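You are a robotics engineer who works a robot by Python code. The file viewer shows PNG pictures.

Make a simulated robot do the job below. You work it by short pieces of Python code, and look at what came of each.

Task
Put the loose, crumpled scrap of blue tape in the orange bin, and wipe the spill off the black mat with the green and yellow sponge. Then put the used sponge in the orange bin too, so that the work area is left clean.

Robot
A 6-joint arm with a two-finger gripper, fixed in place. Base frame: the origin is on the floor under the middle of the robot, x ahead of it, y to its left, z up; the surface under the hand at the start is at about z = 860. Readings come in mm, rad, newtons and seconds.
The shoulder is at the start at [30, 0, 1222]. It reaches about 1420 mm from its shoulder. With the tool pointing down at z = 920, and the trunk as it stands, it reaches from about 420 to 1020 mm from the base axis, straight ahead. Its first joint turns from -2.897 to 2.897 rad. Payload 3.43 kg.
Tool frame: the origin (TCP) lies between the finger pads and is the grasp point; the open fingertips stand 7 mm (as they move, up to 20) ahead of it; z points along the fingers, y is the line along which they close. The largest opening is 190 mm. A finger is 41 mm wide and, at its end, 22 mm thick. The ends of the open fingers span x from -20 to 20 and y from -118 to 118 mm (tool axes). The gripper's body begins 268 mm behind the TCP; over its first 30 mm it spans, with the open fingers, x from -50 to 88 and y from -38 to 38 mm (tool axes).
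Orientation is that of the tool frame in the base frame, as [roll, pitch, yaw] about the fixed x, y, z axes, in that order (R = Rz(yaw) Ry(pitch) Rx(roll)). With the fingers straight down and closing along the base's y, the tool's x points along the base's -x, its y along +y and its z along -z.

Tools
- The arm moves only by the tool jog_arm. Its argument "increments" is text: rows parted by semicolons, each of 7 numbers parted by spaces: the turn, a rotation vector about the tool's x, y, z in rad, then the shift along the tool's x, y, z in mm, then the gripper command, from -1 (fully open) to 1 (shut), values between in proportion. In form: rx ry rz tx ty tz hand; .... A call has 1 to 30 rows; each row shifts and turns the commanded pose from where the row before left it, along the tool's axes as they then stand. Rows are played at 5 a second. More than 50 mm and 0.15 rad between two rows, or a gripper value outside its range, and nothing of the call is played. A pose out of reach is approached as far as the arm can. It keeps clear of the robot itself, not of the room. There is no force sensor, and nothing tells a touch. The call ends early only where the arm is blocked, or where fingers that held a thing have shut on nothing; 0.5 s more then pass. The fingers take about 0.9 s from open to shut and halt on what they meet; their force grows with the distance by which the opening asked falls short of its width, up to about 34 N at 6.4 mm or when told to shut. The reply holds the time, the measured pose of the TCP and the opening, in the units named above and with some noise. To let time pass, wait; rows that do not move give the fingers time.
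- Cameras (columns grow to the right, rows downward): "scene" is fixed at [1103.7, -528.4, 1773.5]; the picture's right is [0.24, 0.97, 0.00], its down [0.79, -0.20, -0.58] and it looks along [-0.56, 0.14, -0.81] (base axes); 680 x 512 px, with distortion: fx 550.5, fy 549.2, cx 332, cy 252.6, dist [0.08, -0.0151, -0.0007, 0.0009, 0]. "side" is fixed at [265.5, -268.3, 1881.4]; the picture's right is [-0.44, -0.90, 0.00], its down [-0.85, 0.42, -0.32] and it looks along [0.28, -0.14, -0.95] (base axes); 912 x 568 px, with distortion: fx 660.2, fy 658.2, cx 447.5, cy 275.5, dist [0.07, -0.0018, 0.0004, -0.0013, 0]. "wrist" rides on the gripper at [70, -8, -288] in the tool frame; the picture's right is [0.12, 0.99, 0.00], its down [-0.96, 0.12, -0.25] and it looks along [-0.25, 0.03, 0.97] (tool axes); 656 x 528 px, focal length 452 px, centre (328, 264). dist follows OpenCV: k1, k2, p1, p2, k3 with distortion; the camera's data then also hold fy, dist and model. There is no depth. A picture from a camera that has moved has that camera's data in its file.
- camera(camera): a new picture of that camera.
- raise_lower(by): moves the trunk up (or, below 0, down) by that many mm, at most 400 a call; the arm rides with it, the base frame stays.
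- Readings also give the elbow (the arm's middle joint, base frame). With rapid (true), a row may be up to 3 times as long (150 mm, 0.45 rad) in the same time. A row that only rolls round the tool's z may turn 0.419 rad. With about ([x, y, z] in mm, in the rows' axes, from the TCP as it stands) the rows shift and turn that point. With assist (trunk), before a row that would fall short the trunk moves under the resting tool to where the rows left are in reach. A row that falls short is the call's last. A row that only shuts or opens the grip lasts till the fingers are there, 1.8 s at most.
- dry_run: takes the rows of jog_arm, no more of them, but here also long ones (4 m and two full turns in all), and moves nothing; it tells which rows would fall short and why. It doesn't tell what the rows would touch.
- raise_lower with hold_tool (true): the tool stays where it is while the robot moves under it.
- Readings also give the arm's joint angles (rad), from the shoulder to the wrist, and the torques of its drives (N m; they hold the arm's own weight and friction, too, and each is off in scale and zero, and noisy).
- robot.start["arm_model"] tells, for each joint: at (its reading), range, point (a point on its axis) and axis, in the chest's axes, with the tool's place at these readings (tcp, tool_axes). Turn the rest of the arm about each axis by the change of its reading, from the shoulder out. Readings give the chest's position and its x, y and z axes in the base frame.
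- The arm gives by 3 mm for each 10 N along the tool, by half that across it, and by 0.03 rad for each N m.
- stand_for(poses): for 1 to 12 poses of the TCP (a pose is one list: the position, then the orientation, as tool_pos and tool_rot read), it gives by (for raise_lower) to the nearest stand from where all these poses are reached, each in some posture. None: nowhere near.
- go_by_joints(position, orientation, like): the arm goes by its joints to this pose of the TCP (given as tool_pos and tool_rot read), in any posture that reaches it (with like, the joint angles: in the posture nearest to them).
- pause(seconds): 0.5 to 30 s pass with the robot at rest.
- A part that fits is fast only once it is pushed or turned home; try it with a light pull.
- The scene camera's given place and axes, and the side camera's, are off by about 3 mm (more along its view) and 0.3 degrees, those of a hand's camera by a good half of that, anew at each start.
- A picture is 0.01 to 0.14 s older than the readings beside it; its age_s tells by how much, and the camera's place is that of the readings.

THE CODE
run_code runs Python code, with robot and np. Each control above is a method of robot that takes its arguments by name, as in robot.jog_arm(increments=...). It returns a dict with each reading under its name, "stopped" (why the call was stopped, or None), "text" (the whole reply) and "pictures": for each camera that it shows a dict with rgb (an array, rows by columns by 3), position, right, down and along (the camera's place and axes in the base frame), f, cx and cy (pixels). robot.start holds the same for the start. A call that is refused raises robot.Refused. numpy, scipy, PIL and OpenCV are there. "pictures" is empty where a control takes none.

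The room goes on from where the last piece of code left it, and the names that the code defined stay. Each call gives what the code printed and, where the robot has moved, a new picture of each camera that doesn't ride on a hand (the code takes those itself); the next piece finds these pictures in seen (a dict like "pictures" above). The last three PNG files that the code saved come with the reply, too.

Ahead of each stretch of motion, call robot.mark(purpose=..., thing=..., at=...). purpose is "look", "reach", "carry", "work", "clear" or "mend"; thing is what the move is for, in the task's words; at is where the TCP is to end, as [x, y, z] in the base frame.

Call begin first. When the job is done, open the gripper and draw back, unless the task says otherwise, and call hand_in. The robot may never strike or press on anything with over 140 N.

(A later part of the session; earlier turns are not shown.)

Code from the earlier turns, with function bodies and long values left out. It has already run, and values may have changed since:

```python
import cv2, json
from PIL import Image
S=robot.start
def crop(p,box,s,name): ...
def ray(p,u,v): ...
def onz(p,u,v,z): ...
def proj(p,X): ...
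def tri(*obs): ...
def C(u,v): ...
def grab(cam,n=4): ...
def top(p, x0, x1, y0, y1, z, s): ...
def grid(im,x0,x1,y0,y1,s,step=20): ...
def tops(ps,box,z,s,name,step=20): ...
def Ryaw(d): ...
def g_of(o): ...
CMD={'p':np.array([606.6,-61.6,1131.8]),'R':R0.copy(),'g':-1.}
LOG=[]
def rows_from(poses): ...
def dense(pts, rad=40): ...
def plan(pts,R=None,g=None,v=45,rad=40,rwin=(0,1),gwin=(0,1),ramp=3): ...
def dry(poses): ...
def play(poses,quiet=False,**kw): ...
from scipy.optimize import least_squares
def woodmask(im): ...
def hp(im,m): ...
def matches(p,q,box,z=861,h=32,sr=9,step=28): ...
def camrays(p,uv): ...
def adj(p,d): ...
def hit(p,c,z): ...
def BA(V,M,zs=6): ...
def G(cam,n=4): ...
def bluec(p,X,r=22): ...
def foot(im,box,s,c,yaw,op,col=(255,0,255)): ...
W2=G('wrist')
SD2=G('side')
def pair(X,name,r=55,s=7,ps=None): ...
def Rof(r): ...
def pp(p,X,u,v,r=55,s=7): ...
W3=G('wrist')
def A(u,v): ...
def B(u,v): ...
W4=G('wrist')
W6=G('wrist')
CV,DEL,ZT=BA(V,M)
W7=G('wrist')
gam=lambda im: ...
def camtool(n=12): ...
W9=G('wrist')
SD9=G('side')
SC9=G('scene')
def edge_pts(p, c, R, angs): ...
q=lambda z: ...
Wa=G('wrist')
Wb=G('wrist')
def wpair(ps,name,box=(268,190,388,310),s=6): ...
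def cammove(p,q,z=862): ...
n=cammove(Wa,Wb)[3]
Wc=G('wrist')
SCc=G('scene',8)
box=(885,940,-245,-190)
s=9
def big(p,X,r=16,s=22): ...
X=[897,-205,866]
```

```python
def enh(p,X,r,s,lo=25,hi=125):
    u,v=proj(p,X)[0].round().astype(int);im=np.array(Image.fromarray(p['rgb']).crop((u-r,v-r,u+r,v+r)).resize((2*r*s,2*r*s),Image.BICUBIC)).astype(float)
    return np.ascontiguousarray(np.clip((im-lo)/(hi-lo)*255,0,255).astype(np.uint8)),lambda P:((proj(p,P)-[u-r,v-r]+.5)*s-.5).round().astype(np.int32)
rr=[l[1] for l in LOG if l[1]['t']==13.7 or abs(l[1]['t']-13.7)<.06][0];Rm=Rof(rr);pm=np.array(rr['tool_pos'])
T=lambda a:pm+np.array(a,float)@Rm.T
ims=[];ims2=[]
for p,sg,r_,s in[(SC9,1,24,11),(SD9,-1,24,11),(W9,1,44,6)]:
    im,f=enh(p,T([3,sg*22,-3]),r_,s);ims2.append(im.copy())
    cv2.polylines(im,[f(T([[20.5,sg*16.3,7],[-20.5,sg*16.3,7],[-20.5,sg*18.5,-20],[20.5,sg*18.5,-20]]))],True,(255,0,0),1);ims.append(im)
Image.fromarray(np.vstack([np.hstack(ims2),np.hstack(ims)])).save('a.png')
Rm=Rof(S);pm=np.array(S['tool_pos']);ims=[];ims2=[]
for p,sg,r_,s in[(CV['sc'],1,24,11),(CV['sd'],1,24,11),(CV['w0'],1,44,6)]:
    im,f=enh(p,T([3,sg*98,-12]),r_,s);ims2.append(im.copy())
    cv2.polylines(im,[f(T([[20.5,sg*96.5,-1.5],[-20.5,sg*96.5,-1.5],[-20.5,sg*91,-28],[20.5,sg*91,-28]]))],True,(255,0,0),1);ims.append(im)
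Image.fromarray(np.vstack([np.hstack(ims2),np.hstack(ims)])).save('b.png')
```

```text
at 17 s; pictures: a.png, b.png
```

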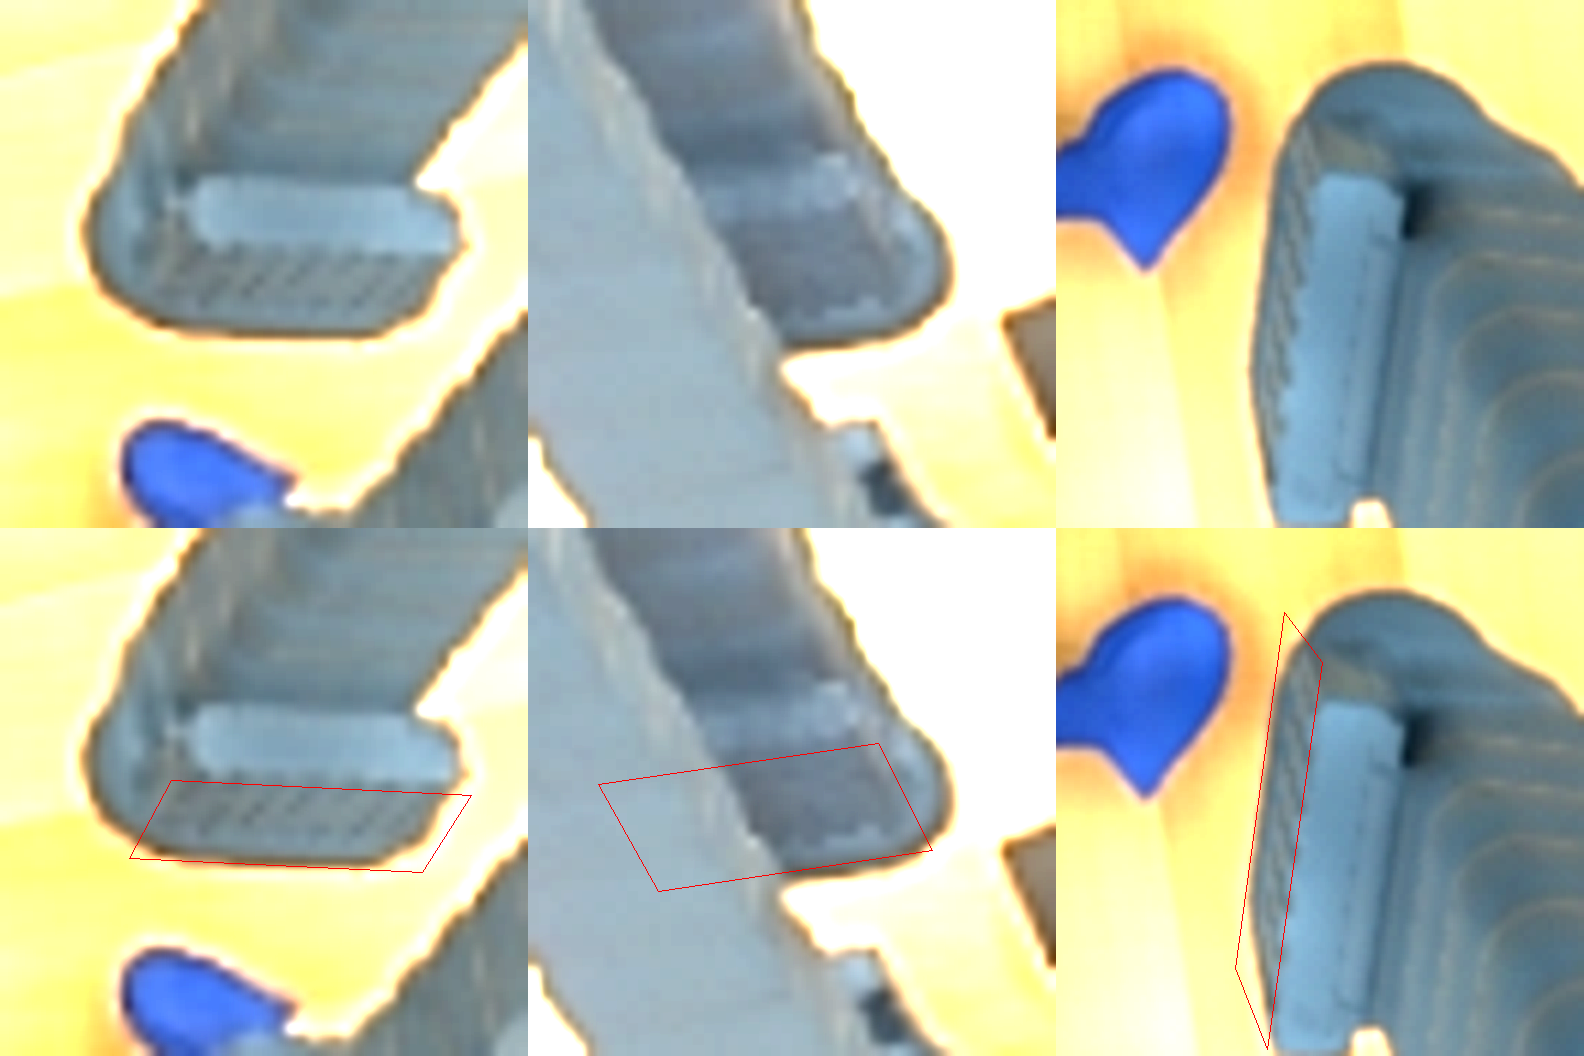

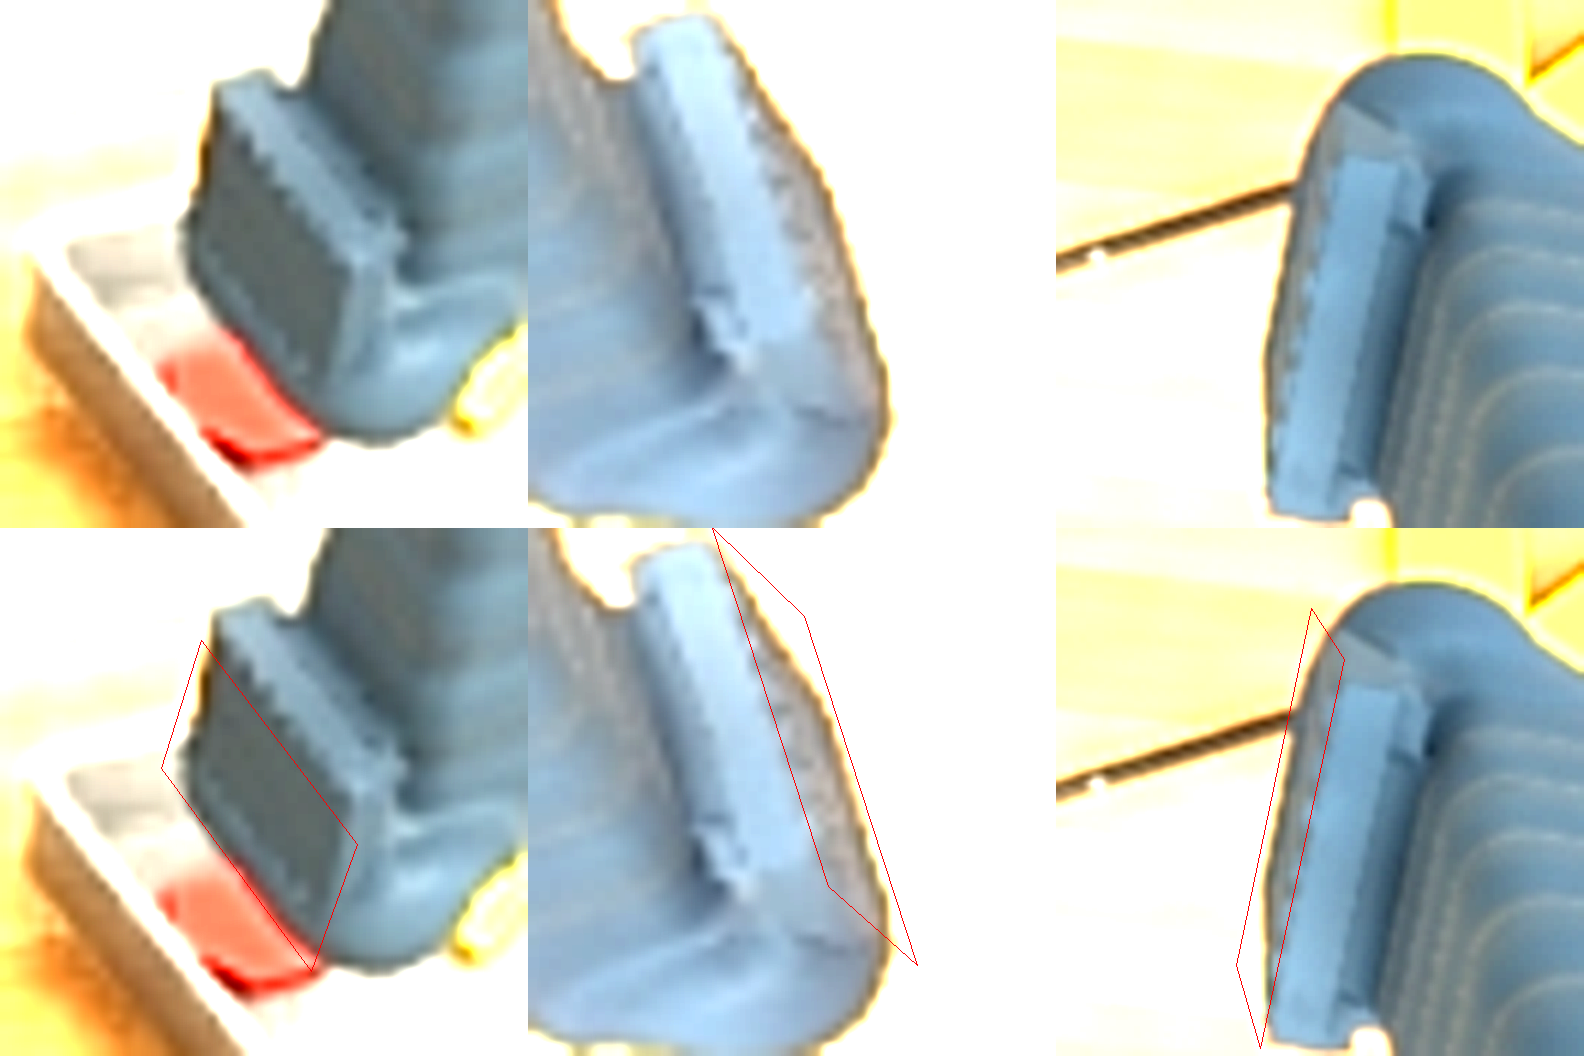

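```python
robot.mark(purpose='mend',thing='crumpled scrap of blue tape',at=[906.8,-209,889])
R=CMD['R'];g=CMD['g']
r=play([(q(883),R,g),(q(889),R,g)])
Wd=G('wrist');print(Wd['position'],cammove(Wc,Wd)[:3])
wpair([Wc,Wd],'a.png');pair([906,-208,870],'b.png',r=35,s=10)
```

```text
cmd [ 906.8 -209.   889. ] stopped None
t: 17.8
tool_pos: [905.9, -210.3, 887.5]
tool_rot: [3.141, -0.003, -1.722]
opening: 16.5
joint angles: [0.236, 1.011, 0.0, 1.096, -0.002, 1.033, -1.653]
joint torques: [0.62, -68.21, -0.6, -22.41, 0.02, -0.29, -0.51]
elbow: [524.1, -115.9, 1488.0]
joints allow a turn about the tool's z of: [4.538, -1.222]
trunk travel left (down, up): [-199.0, 241.0]
chest position: [2.3, 0.0, 1220.8]
chest axes: [[1.0, 0.0, -0.0013], [0.0, 1.0, 0.0001], [0.0013, -0.0001, 1.0]]
[ 904.77812143 -279.21656266 1175.08028216] (array([1.2 , 0.04, 4.83]), array([-0.    ,  0.0048,  0.    ]), np.float64(0.87))
at 18 s; pictures: scene, side, a.png, b.png
```

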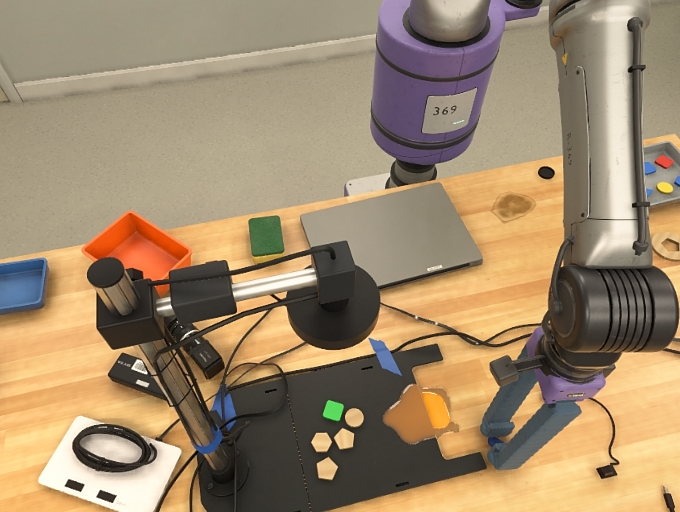

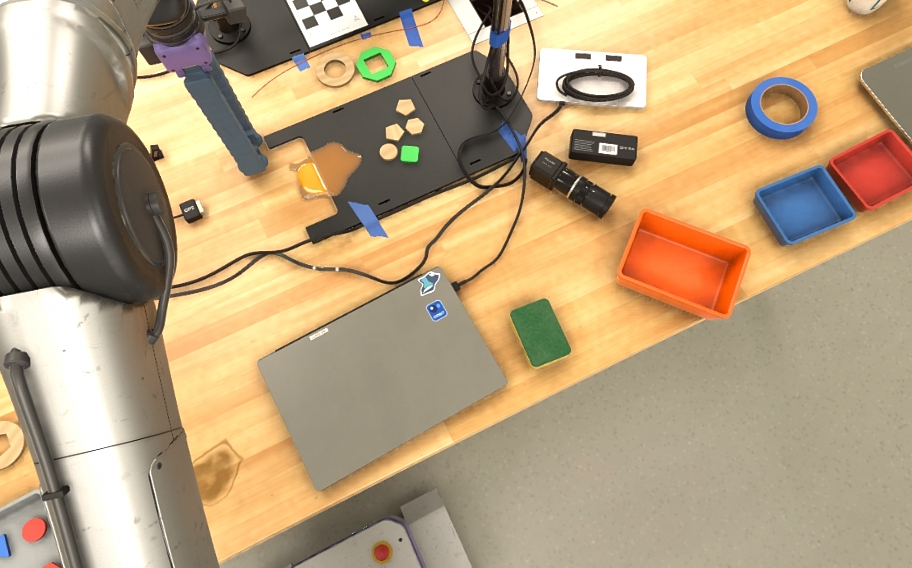

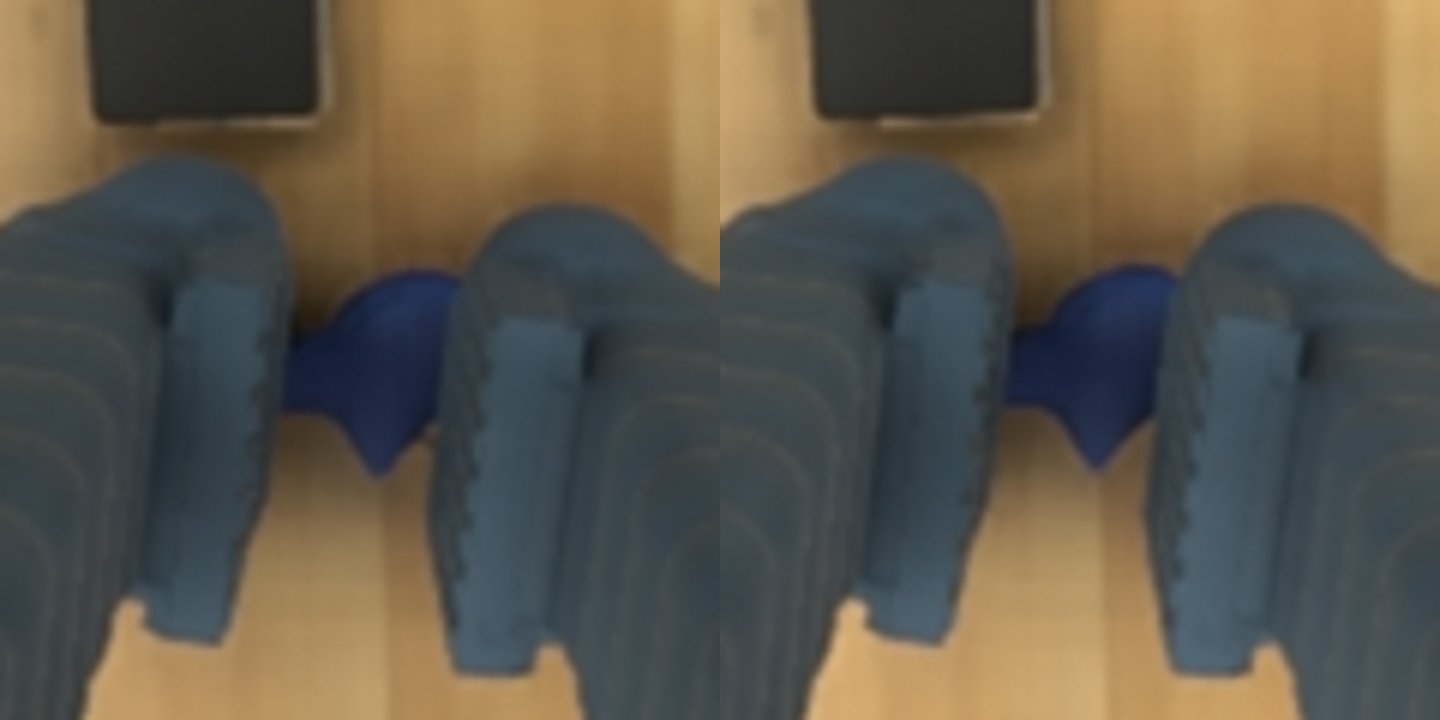

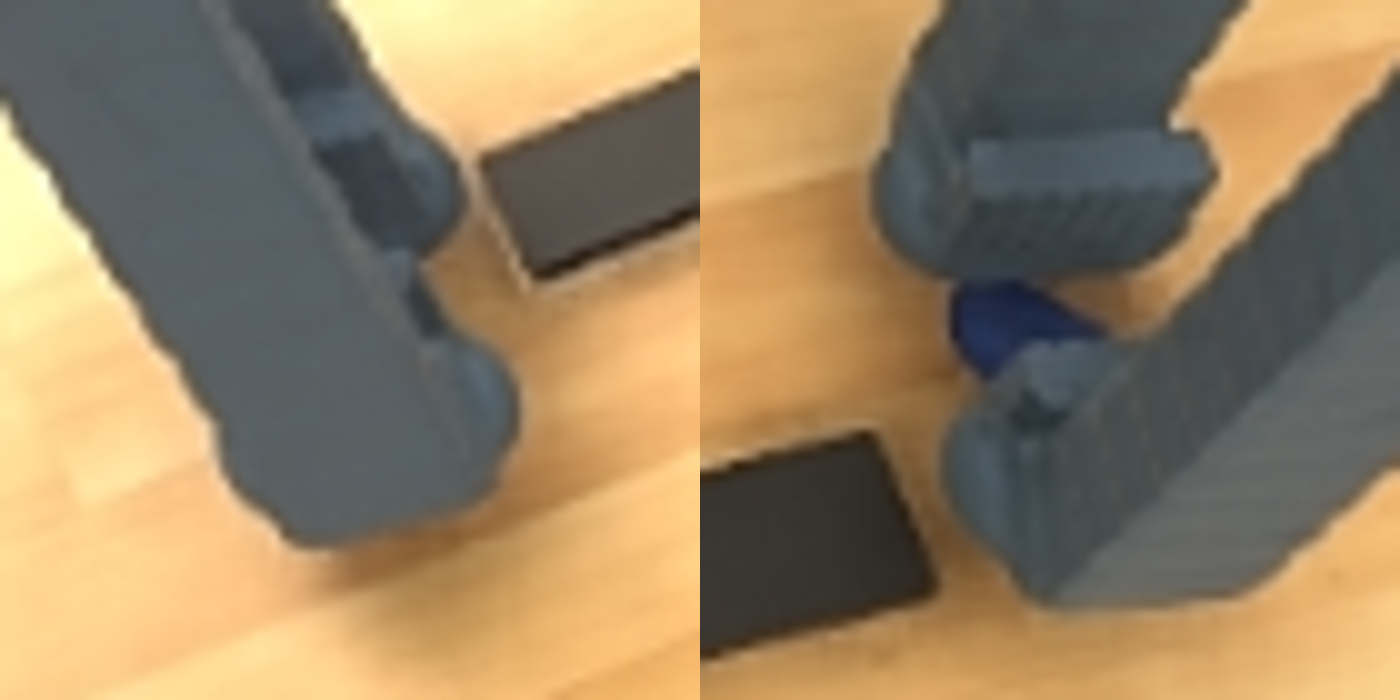

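```python
e=np.array([np.cos(np.radians(-9)),np.sin(np.radians(-9)),0]);c0=np.array([907.0,-206.5,0])
qm=lambda m,z:c0+m*e+[0,0,z]
robot.mark(purpose='mend',thing='crumpled scrap of blue tape',at=list(qm(-2,882)))
g=g_of(23)
r=play([(qm(-4,889),R,g),(qm(-7.5,888.5),R,g),(qm(-7.5,885),R,g),(qm(-7.3,883),R,g),(qm(-5.5,882.8),R,g),(qm(-3.7,882.5),R,g),(qm(-2,882.2),R,g)])
We=G('wrist');print(We['position'],cammove(Wd,We)[:3])
wpair([Wd,We],'a.png');pair([906,-208,870],'b.png',r=35,s=10)
```

```text
cmd [ 905.  -206.2  882.2] stopped None
t: 19.5
tool_pos: [905.4, -207.1, 885.1]
tool_rot: [-3.136, -0.003, -1.723]
opening: 22.7
joint angles: [0.232, 1.007, 0.0, 1.115, -0.003, 1.014, -1.649]
joint torques: [0.37, -60.02, -0.33, -17.25, -0.23, 0.22, -0.43]
elbow: [522.7, -113.6, 1488.0]
joints allow a turn about the tool's z of: [4.538, -1.222]
trunk travel left (down, up): [-199.0, 241.0]
chest position: [1.9, 0.1, 1220.9]
chest axes: [[1.0, 0.0, -0.0009], [0.0, 1.0, 0.0], [0.0009, 0.0, 1.0]]
[ 902.59881108 -275.41427294 1172.077587  ] (array([-3.19,  3.63, -2.9 ]), array([ 0.003 , -0.0046, -0.0013]), np.float64(0.36))
at 20 s; pictures: scene, side, a.png, b.png
```

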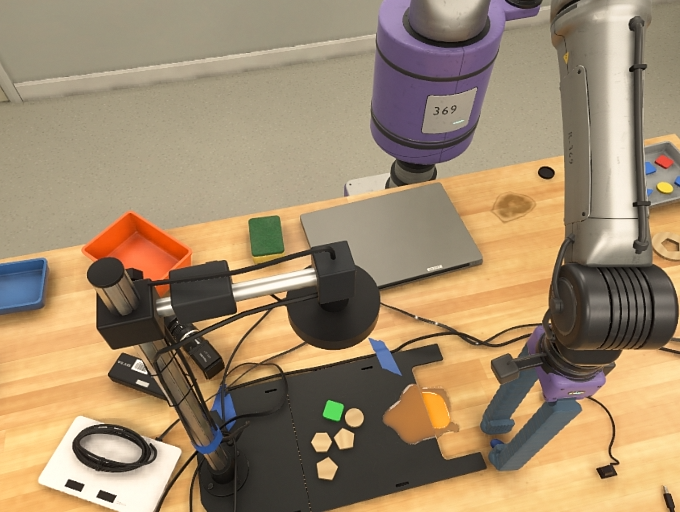

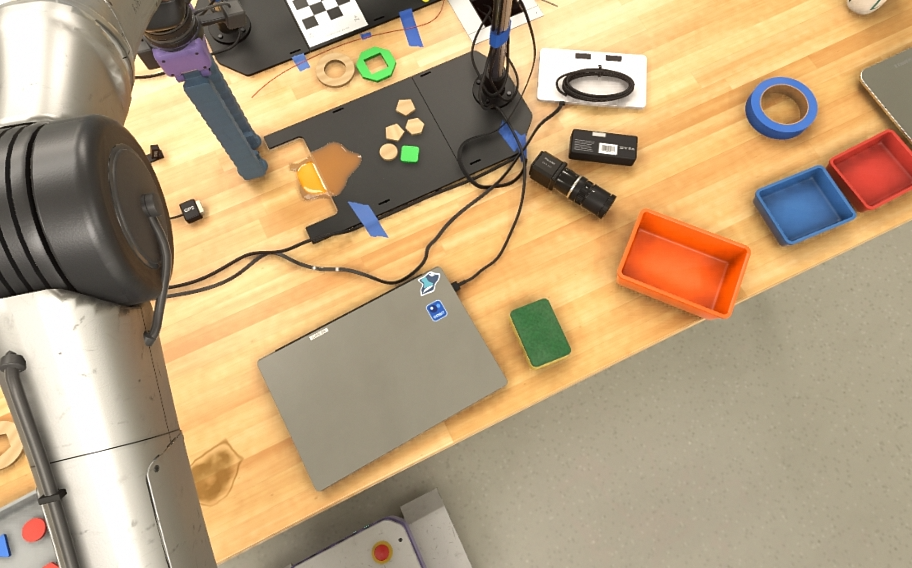

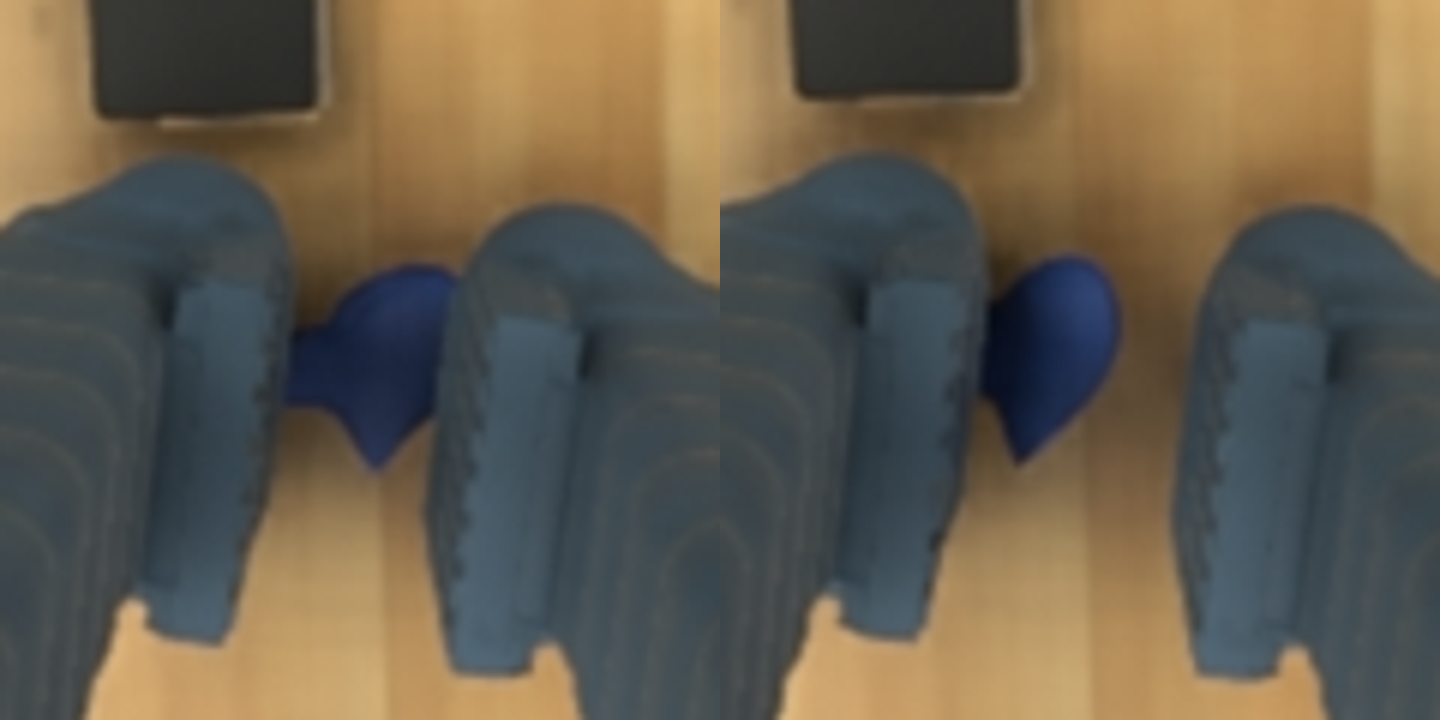

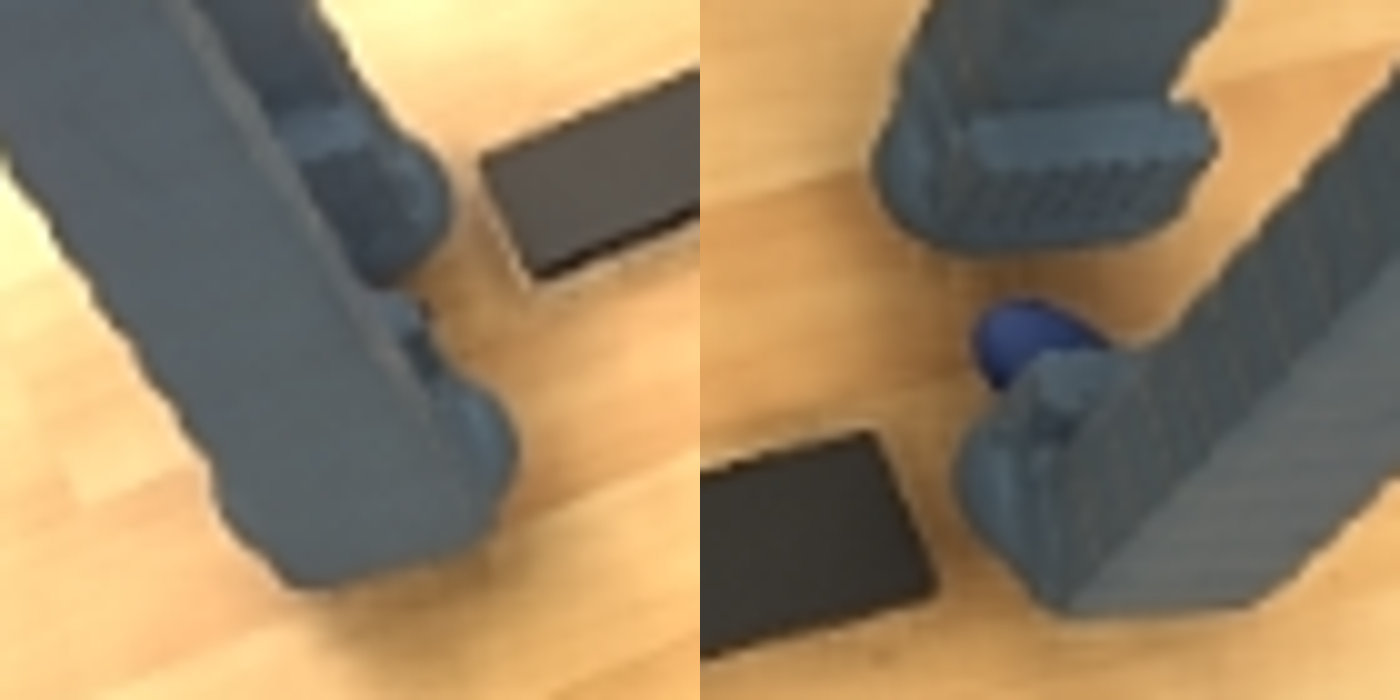

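```python
SCe=G('scene',6)
box=(885,940,-245,-190);s=9
Image.fromarray(np.vstack([np.hstack([grid(gam(top(p,*box,z,s)),*box,s,5) for z in (866.5,876,882)]) for p in(We,SCe)])).save('a.png')
```

```text
at 20 s; pictures: a.png
```

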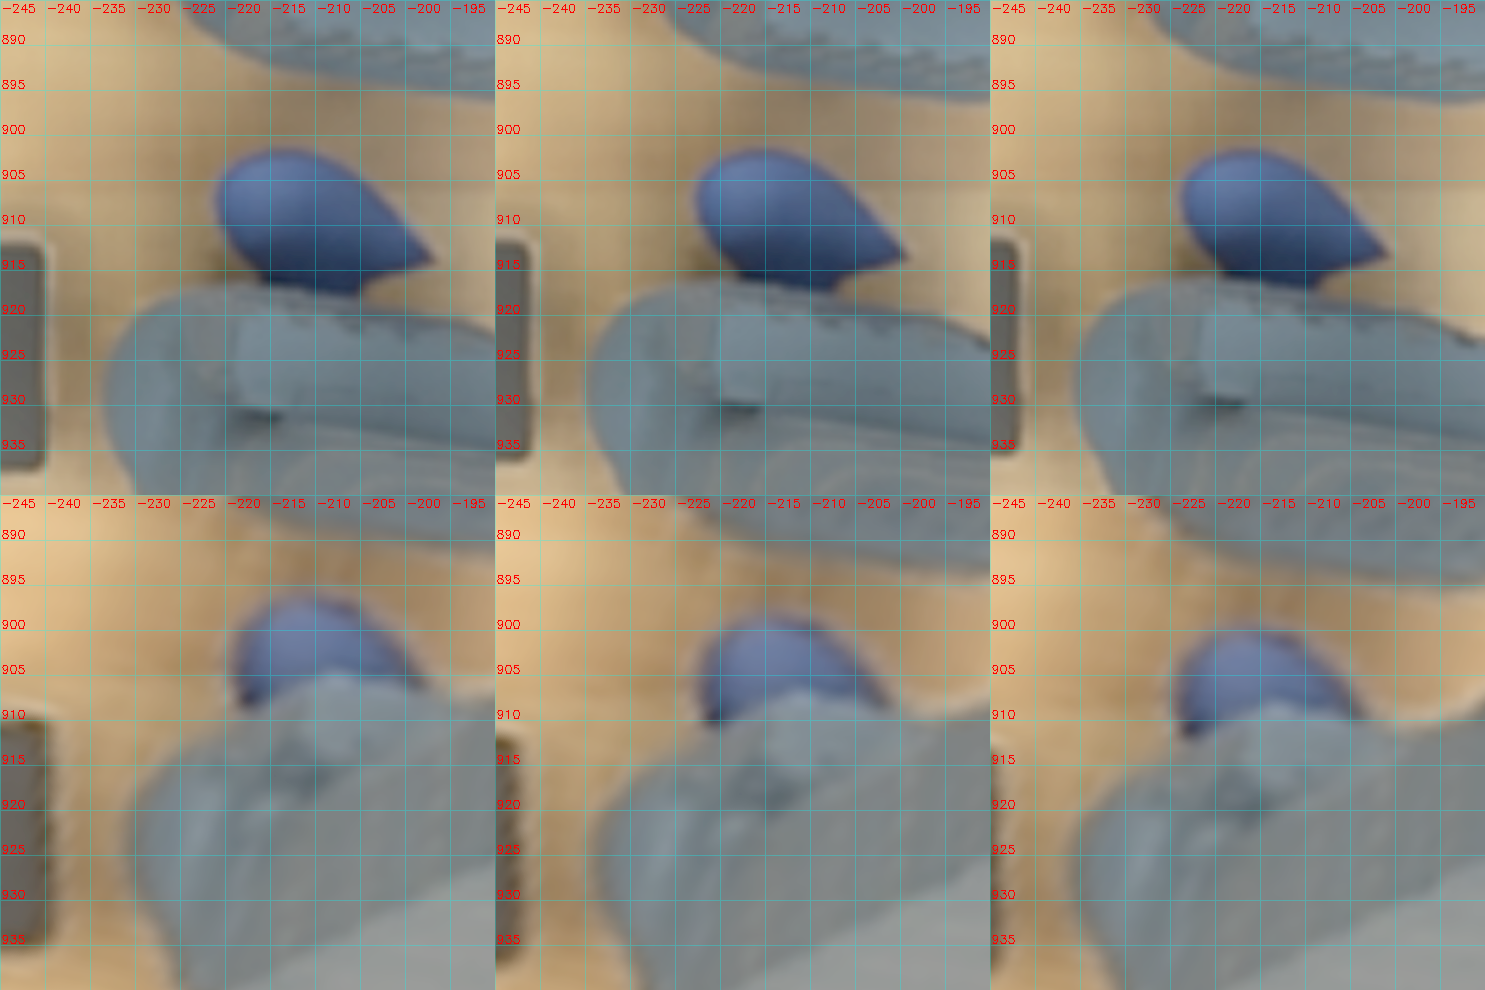

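```python
robot.mark(purpose='mend',thing='crumpled scrap of blue tape',at=list(qm(5,880.8)))
r=play([(qm(-0.3,881.9),R,g_of(23)),(qm(1.5,881.5),R,g_of(19.8)),(qm(3.2,881.2),R,g_of(19.8)),(qm(5,880.8),R,g_of(16.6))])
Wf=G('wrist');print(Wf['position'])
wpair([We,Wf],'a.png');pair([910,-208,870],'b.png',r=35,s=10)
```

```text
cmd [ 911.9 -207.3  880.8] stopped None
t: 20.9
tool_pos: [911.7, -208.5, 881.7]
tool_rot: [-3.141, -0.005, -1.72]
opening: 16.7
joint angles: [0.23, 1.025, 0.0, 1.079, -0.005, 1.035, -1.648]
joint torques: [0.54, -64.77, -0.29, -18.45, -0.37, 0.18, -0.42]
elbow: [527.7, -116.5, 1481.1]
joints allow a turn about the tool's z of: [4.538, -1.222]
trunk travel left (down, up): [-199.0, 241.0]
chest position: [2.2, 0.1, 1220.8]
chest axes: [[1.0, 0.0, -0.0013], [0.0, 1.0, 0.0], [0.0013, 0.0, 1.0]]
[ 909.70143775 -276.21323278 1168.45329923]
at 21 s; pictures: scene, side, a.png, b.png
```

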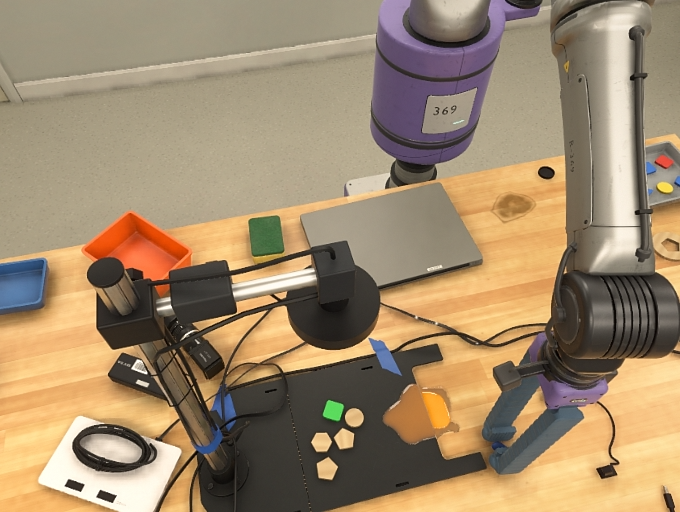

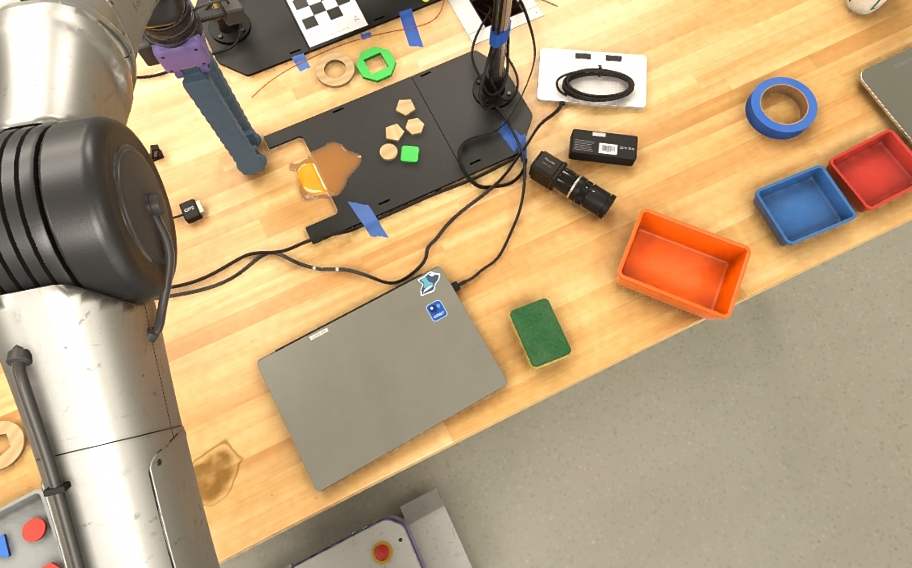

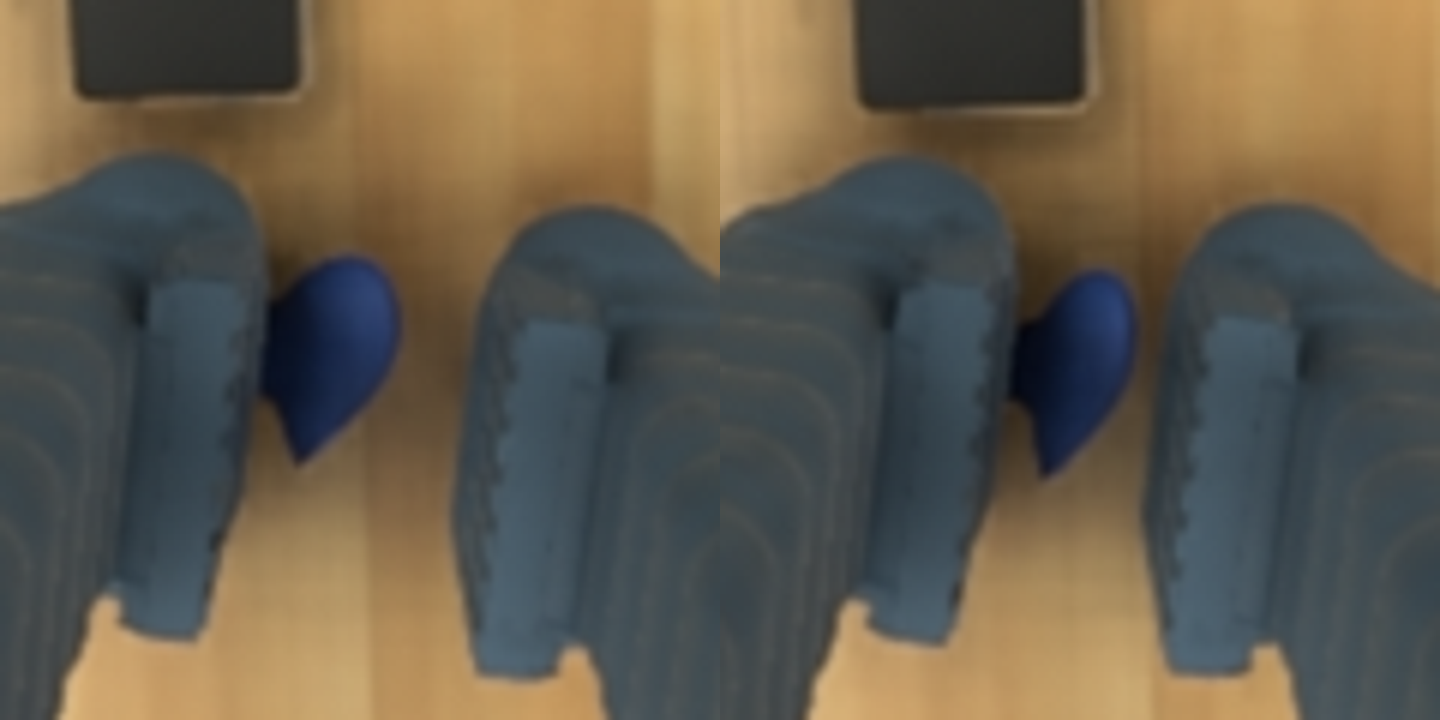

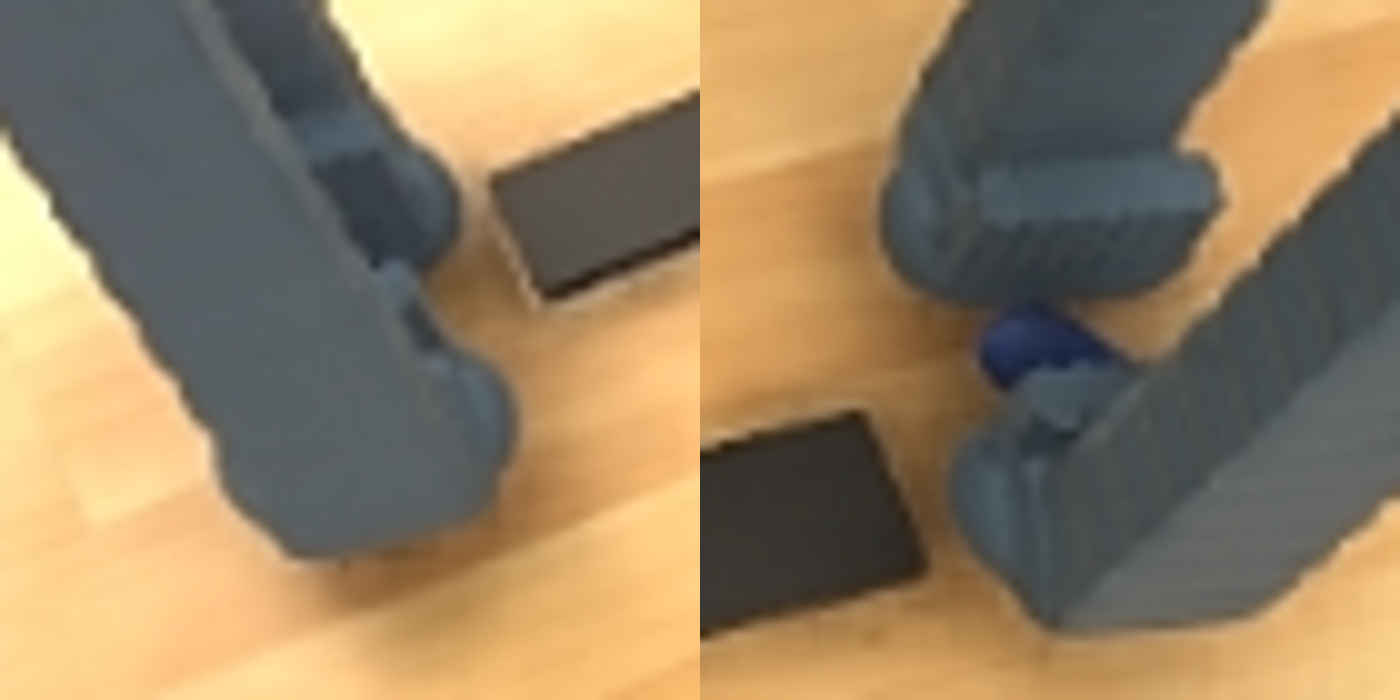

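```python
robot.mark(purpose='mend',thing='crumpled scrap of blue tape',at=list(qm(10,881)))
r=play([(qm(6.3,880.8),R,g_of(13.3)),(qm(7.7,881),R,g_of(10)),(qm(9,881),R,g_of(6.5)),(qm(10,881),R,1.0)])
Wg=G('wrist');print(Wg['position'])
wpair([Wf,Wg],'a.png');pair([915,-208,870],'b.png',r=35,s=10)
```

```text
cmd [ 916.9 -208.1  881. ] stopped None
t: 22.2
tool_pos: [915.2, -208.5, 882.7]
tool_rot: [3.136, -0.007, -1.72]
opening: 7.0
joint angles: [0.229, 1.038, 0.0, 1.047, -0.005, 1.061, -1.648]
joint torques: [0.23, -64.25, -0.52, -21.29, -0.14, -1.13, -0.46]
elbow: [532.0, -117.6, 1475.0]
joints allow a turn about the tool's z of: [4.538, -1.222]
trunk travel left (down, up): [-199.0, 241.0]
chest position: [1.8, 0.1, 1220.9]
chest axes: [[1.0, 0.0, -0.0009], [0.0, 1.0, 0.0], [0.0009, 0.0, 1.0]]
[ 914.88191189 -275.61563925 1170.581433  ]
at 22 s; pictures: scene, side, a.png, b.png
```

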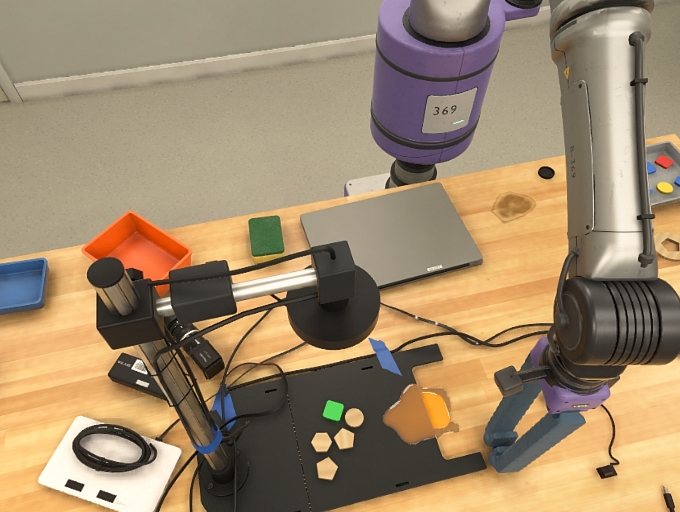

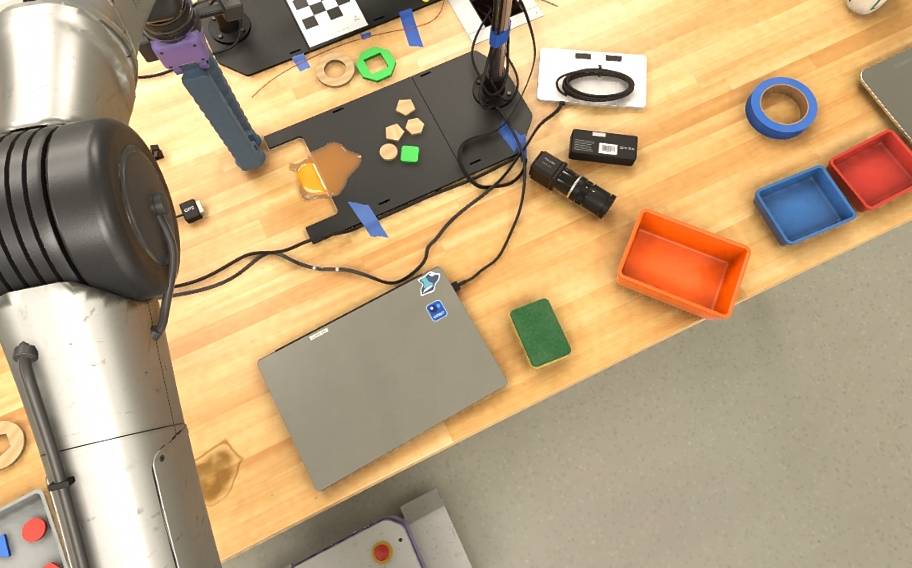

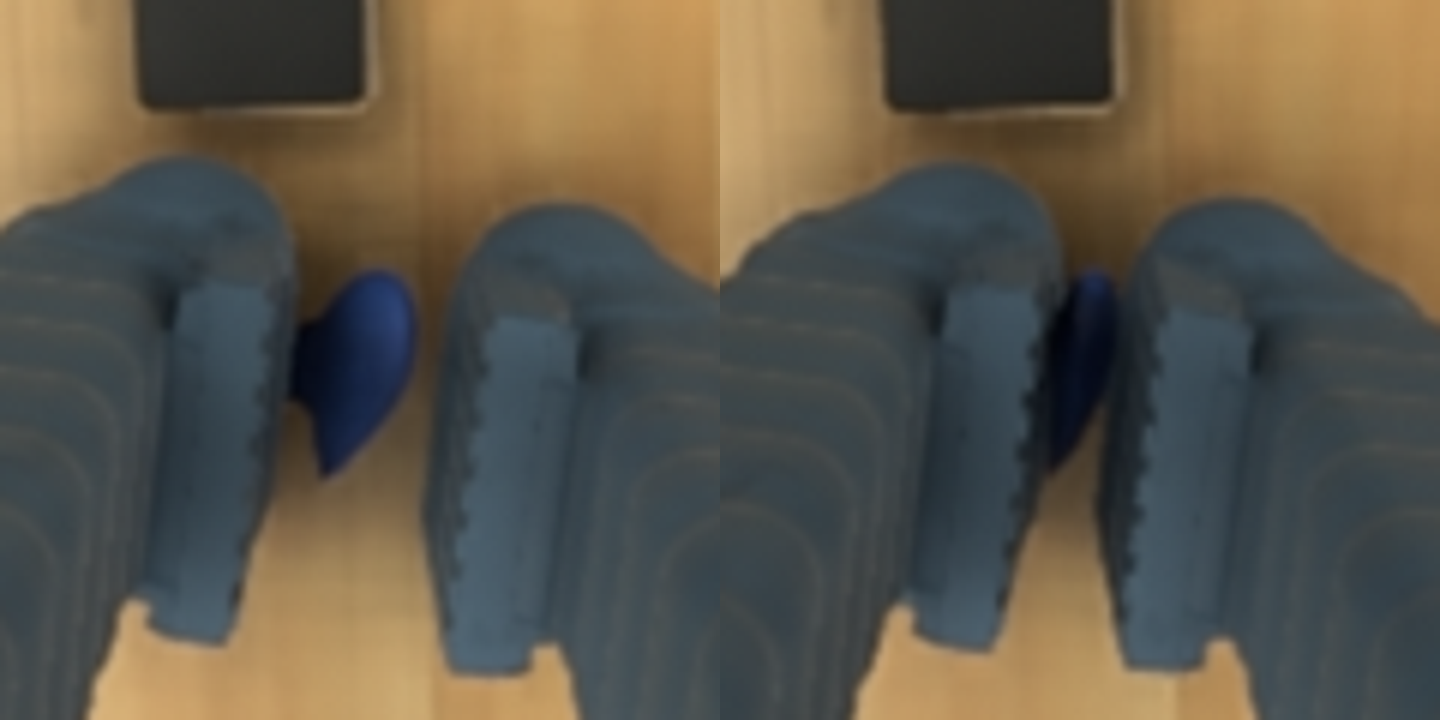

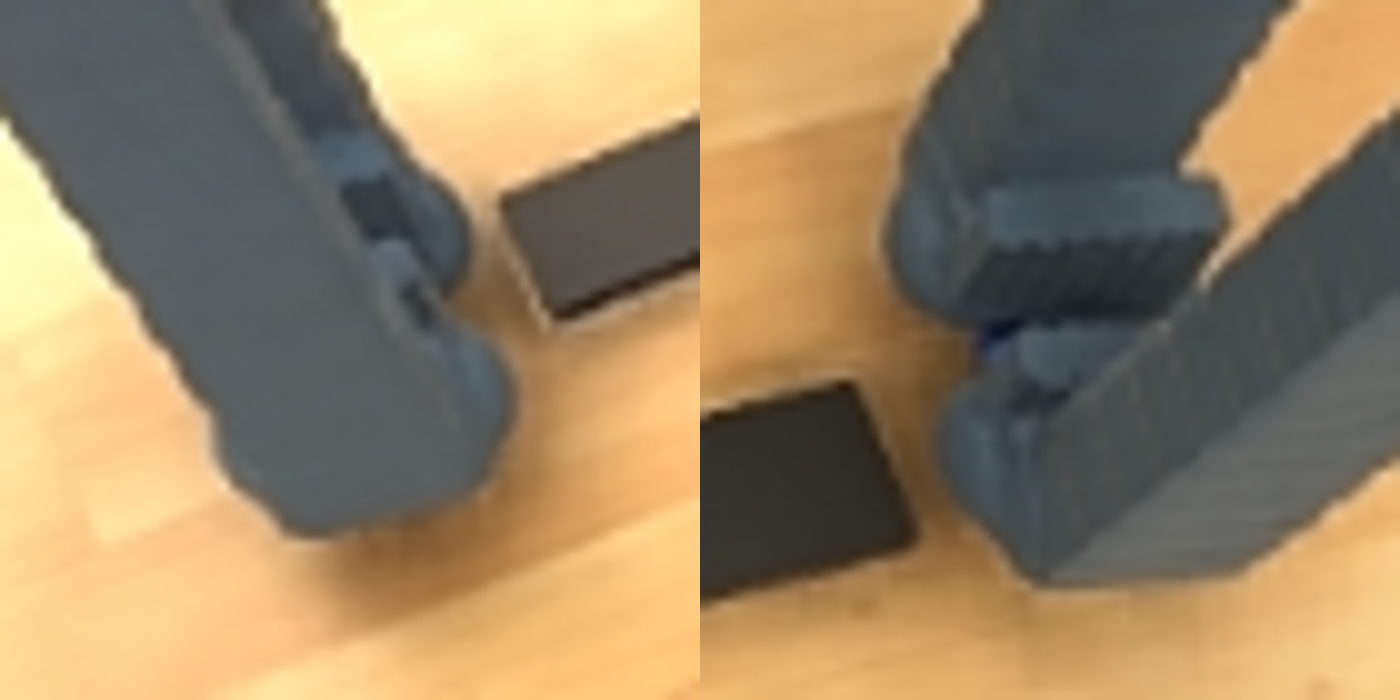

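```python
bc=np.array([415,-741,0.]);bl=np.array([np.cos(np.radians(40)),np.sin(np.radians(40)),0])
tp=bc-42*bl
ps=plan([(917,-208,975),(620,-335,1000),tp+[0,0,1000],tp+[0,0,955]],Ryaw(40),rad=[70,170,40],rwin=(.08,.8))
print(len(ps),dry(ps))
robot.mark(purpose='carry',thing='crumpled scrap of blue tape',at=list(tp+[0,0,893]))
r=play(ps)
Wh=G('wrist');crop(Wh,(0,0,656,528),2,'a.png')
tops([Wh,CV['sd']],(290,540,-870,-620),917,3,'b.png')
tops([Wh,CV['sd']],(290,540,-870,-620),866,3,'c.png')
```

```text
23 every row is in reach
cmd [ 382.8 -768.   955. ] stopped None
t: 27.9
tool_pos: [384.5, -772.4, 956.2]
tool_rot: [3.141, -0.004, -2.439]
opening: 7.0
joint angles: [1.138, 0.855, 0.0, 1.272, -0.003, 1.014, -1.84]
joint torques: [0.14, -62.47, -0.51, -22.16, -0.13, -0.3, -0.43]
elbow: [223.6, -415.7, 1559.5]
joints allow a turn about the tool's z of: [4.712, -1.047]
trunk travel left (down, up): [-199.0, 241.0]
chest position: [1.5, 0.2, 1220.8]
chest axes: [[1.0, 0.0, -0.0005], [0.0, 1.0, 0.0001], [0.0005, -0.0001, 1.0]]
at 28 s; pictures: scene, side, a.png, b.png, c.png
```

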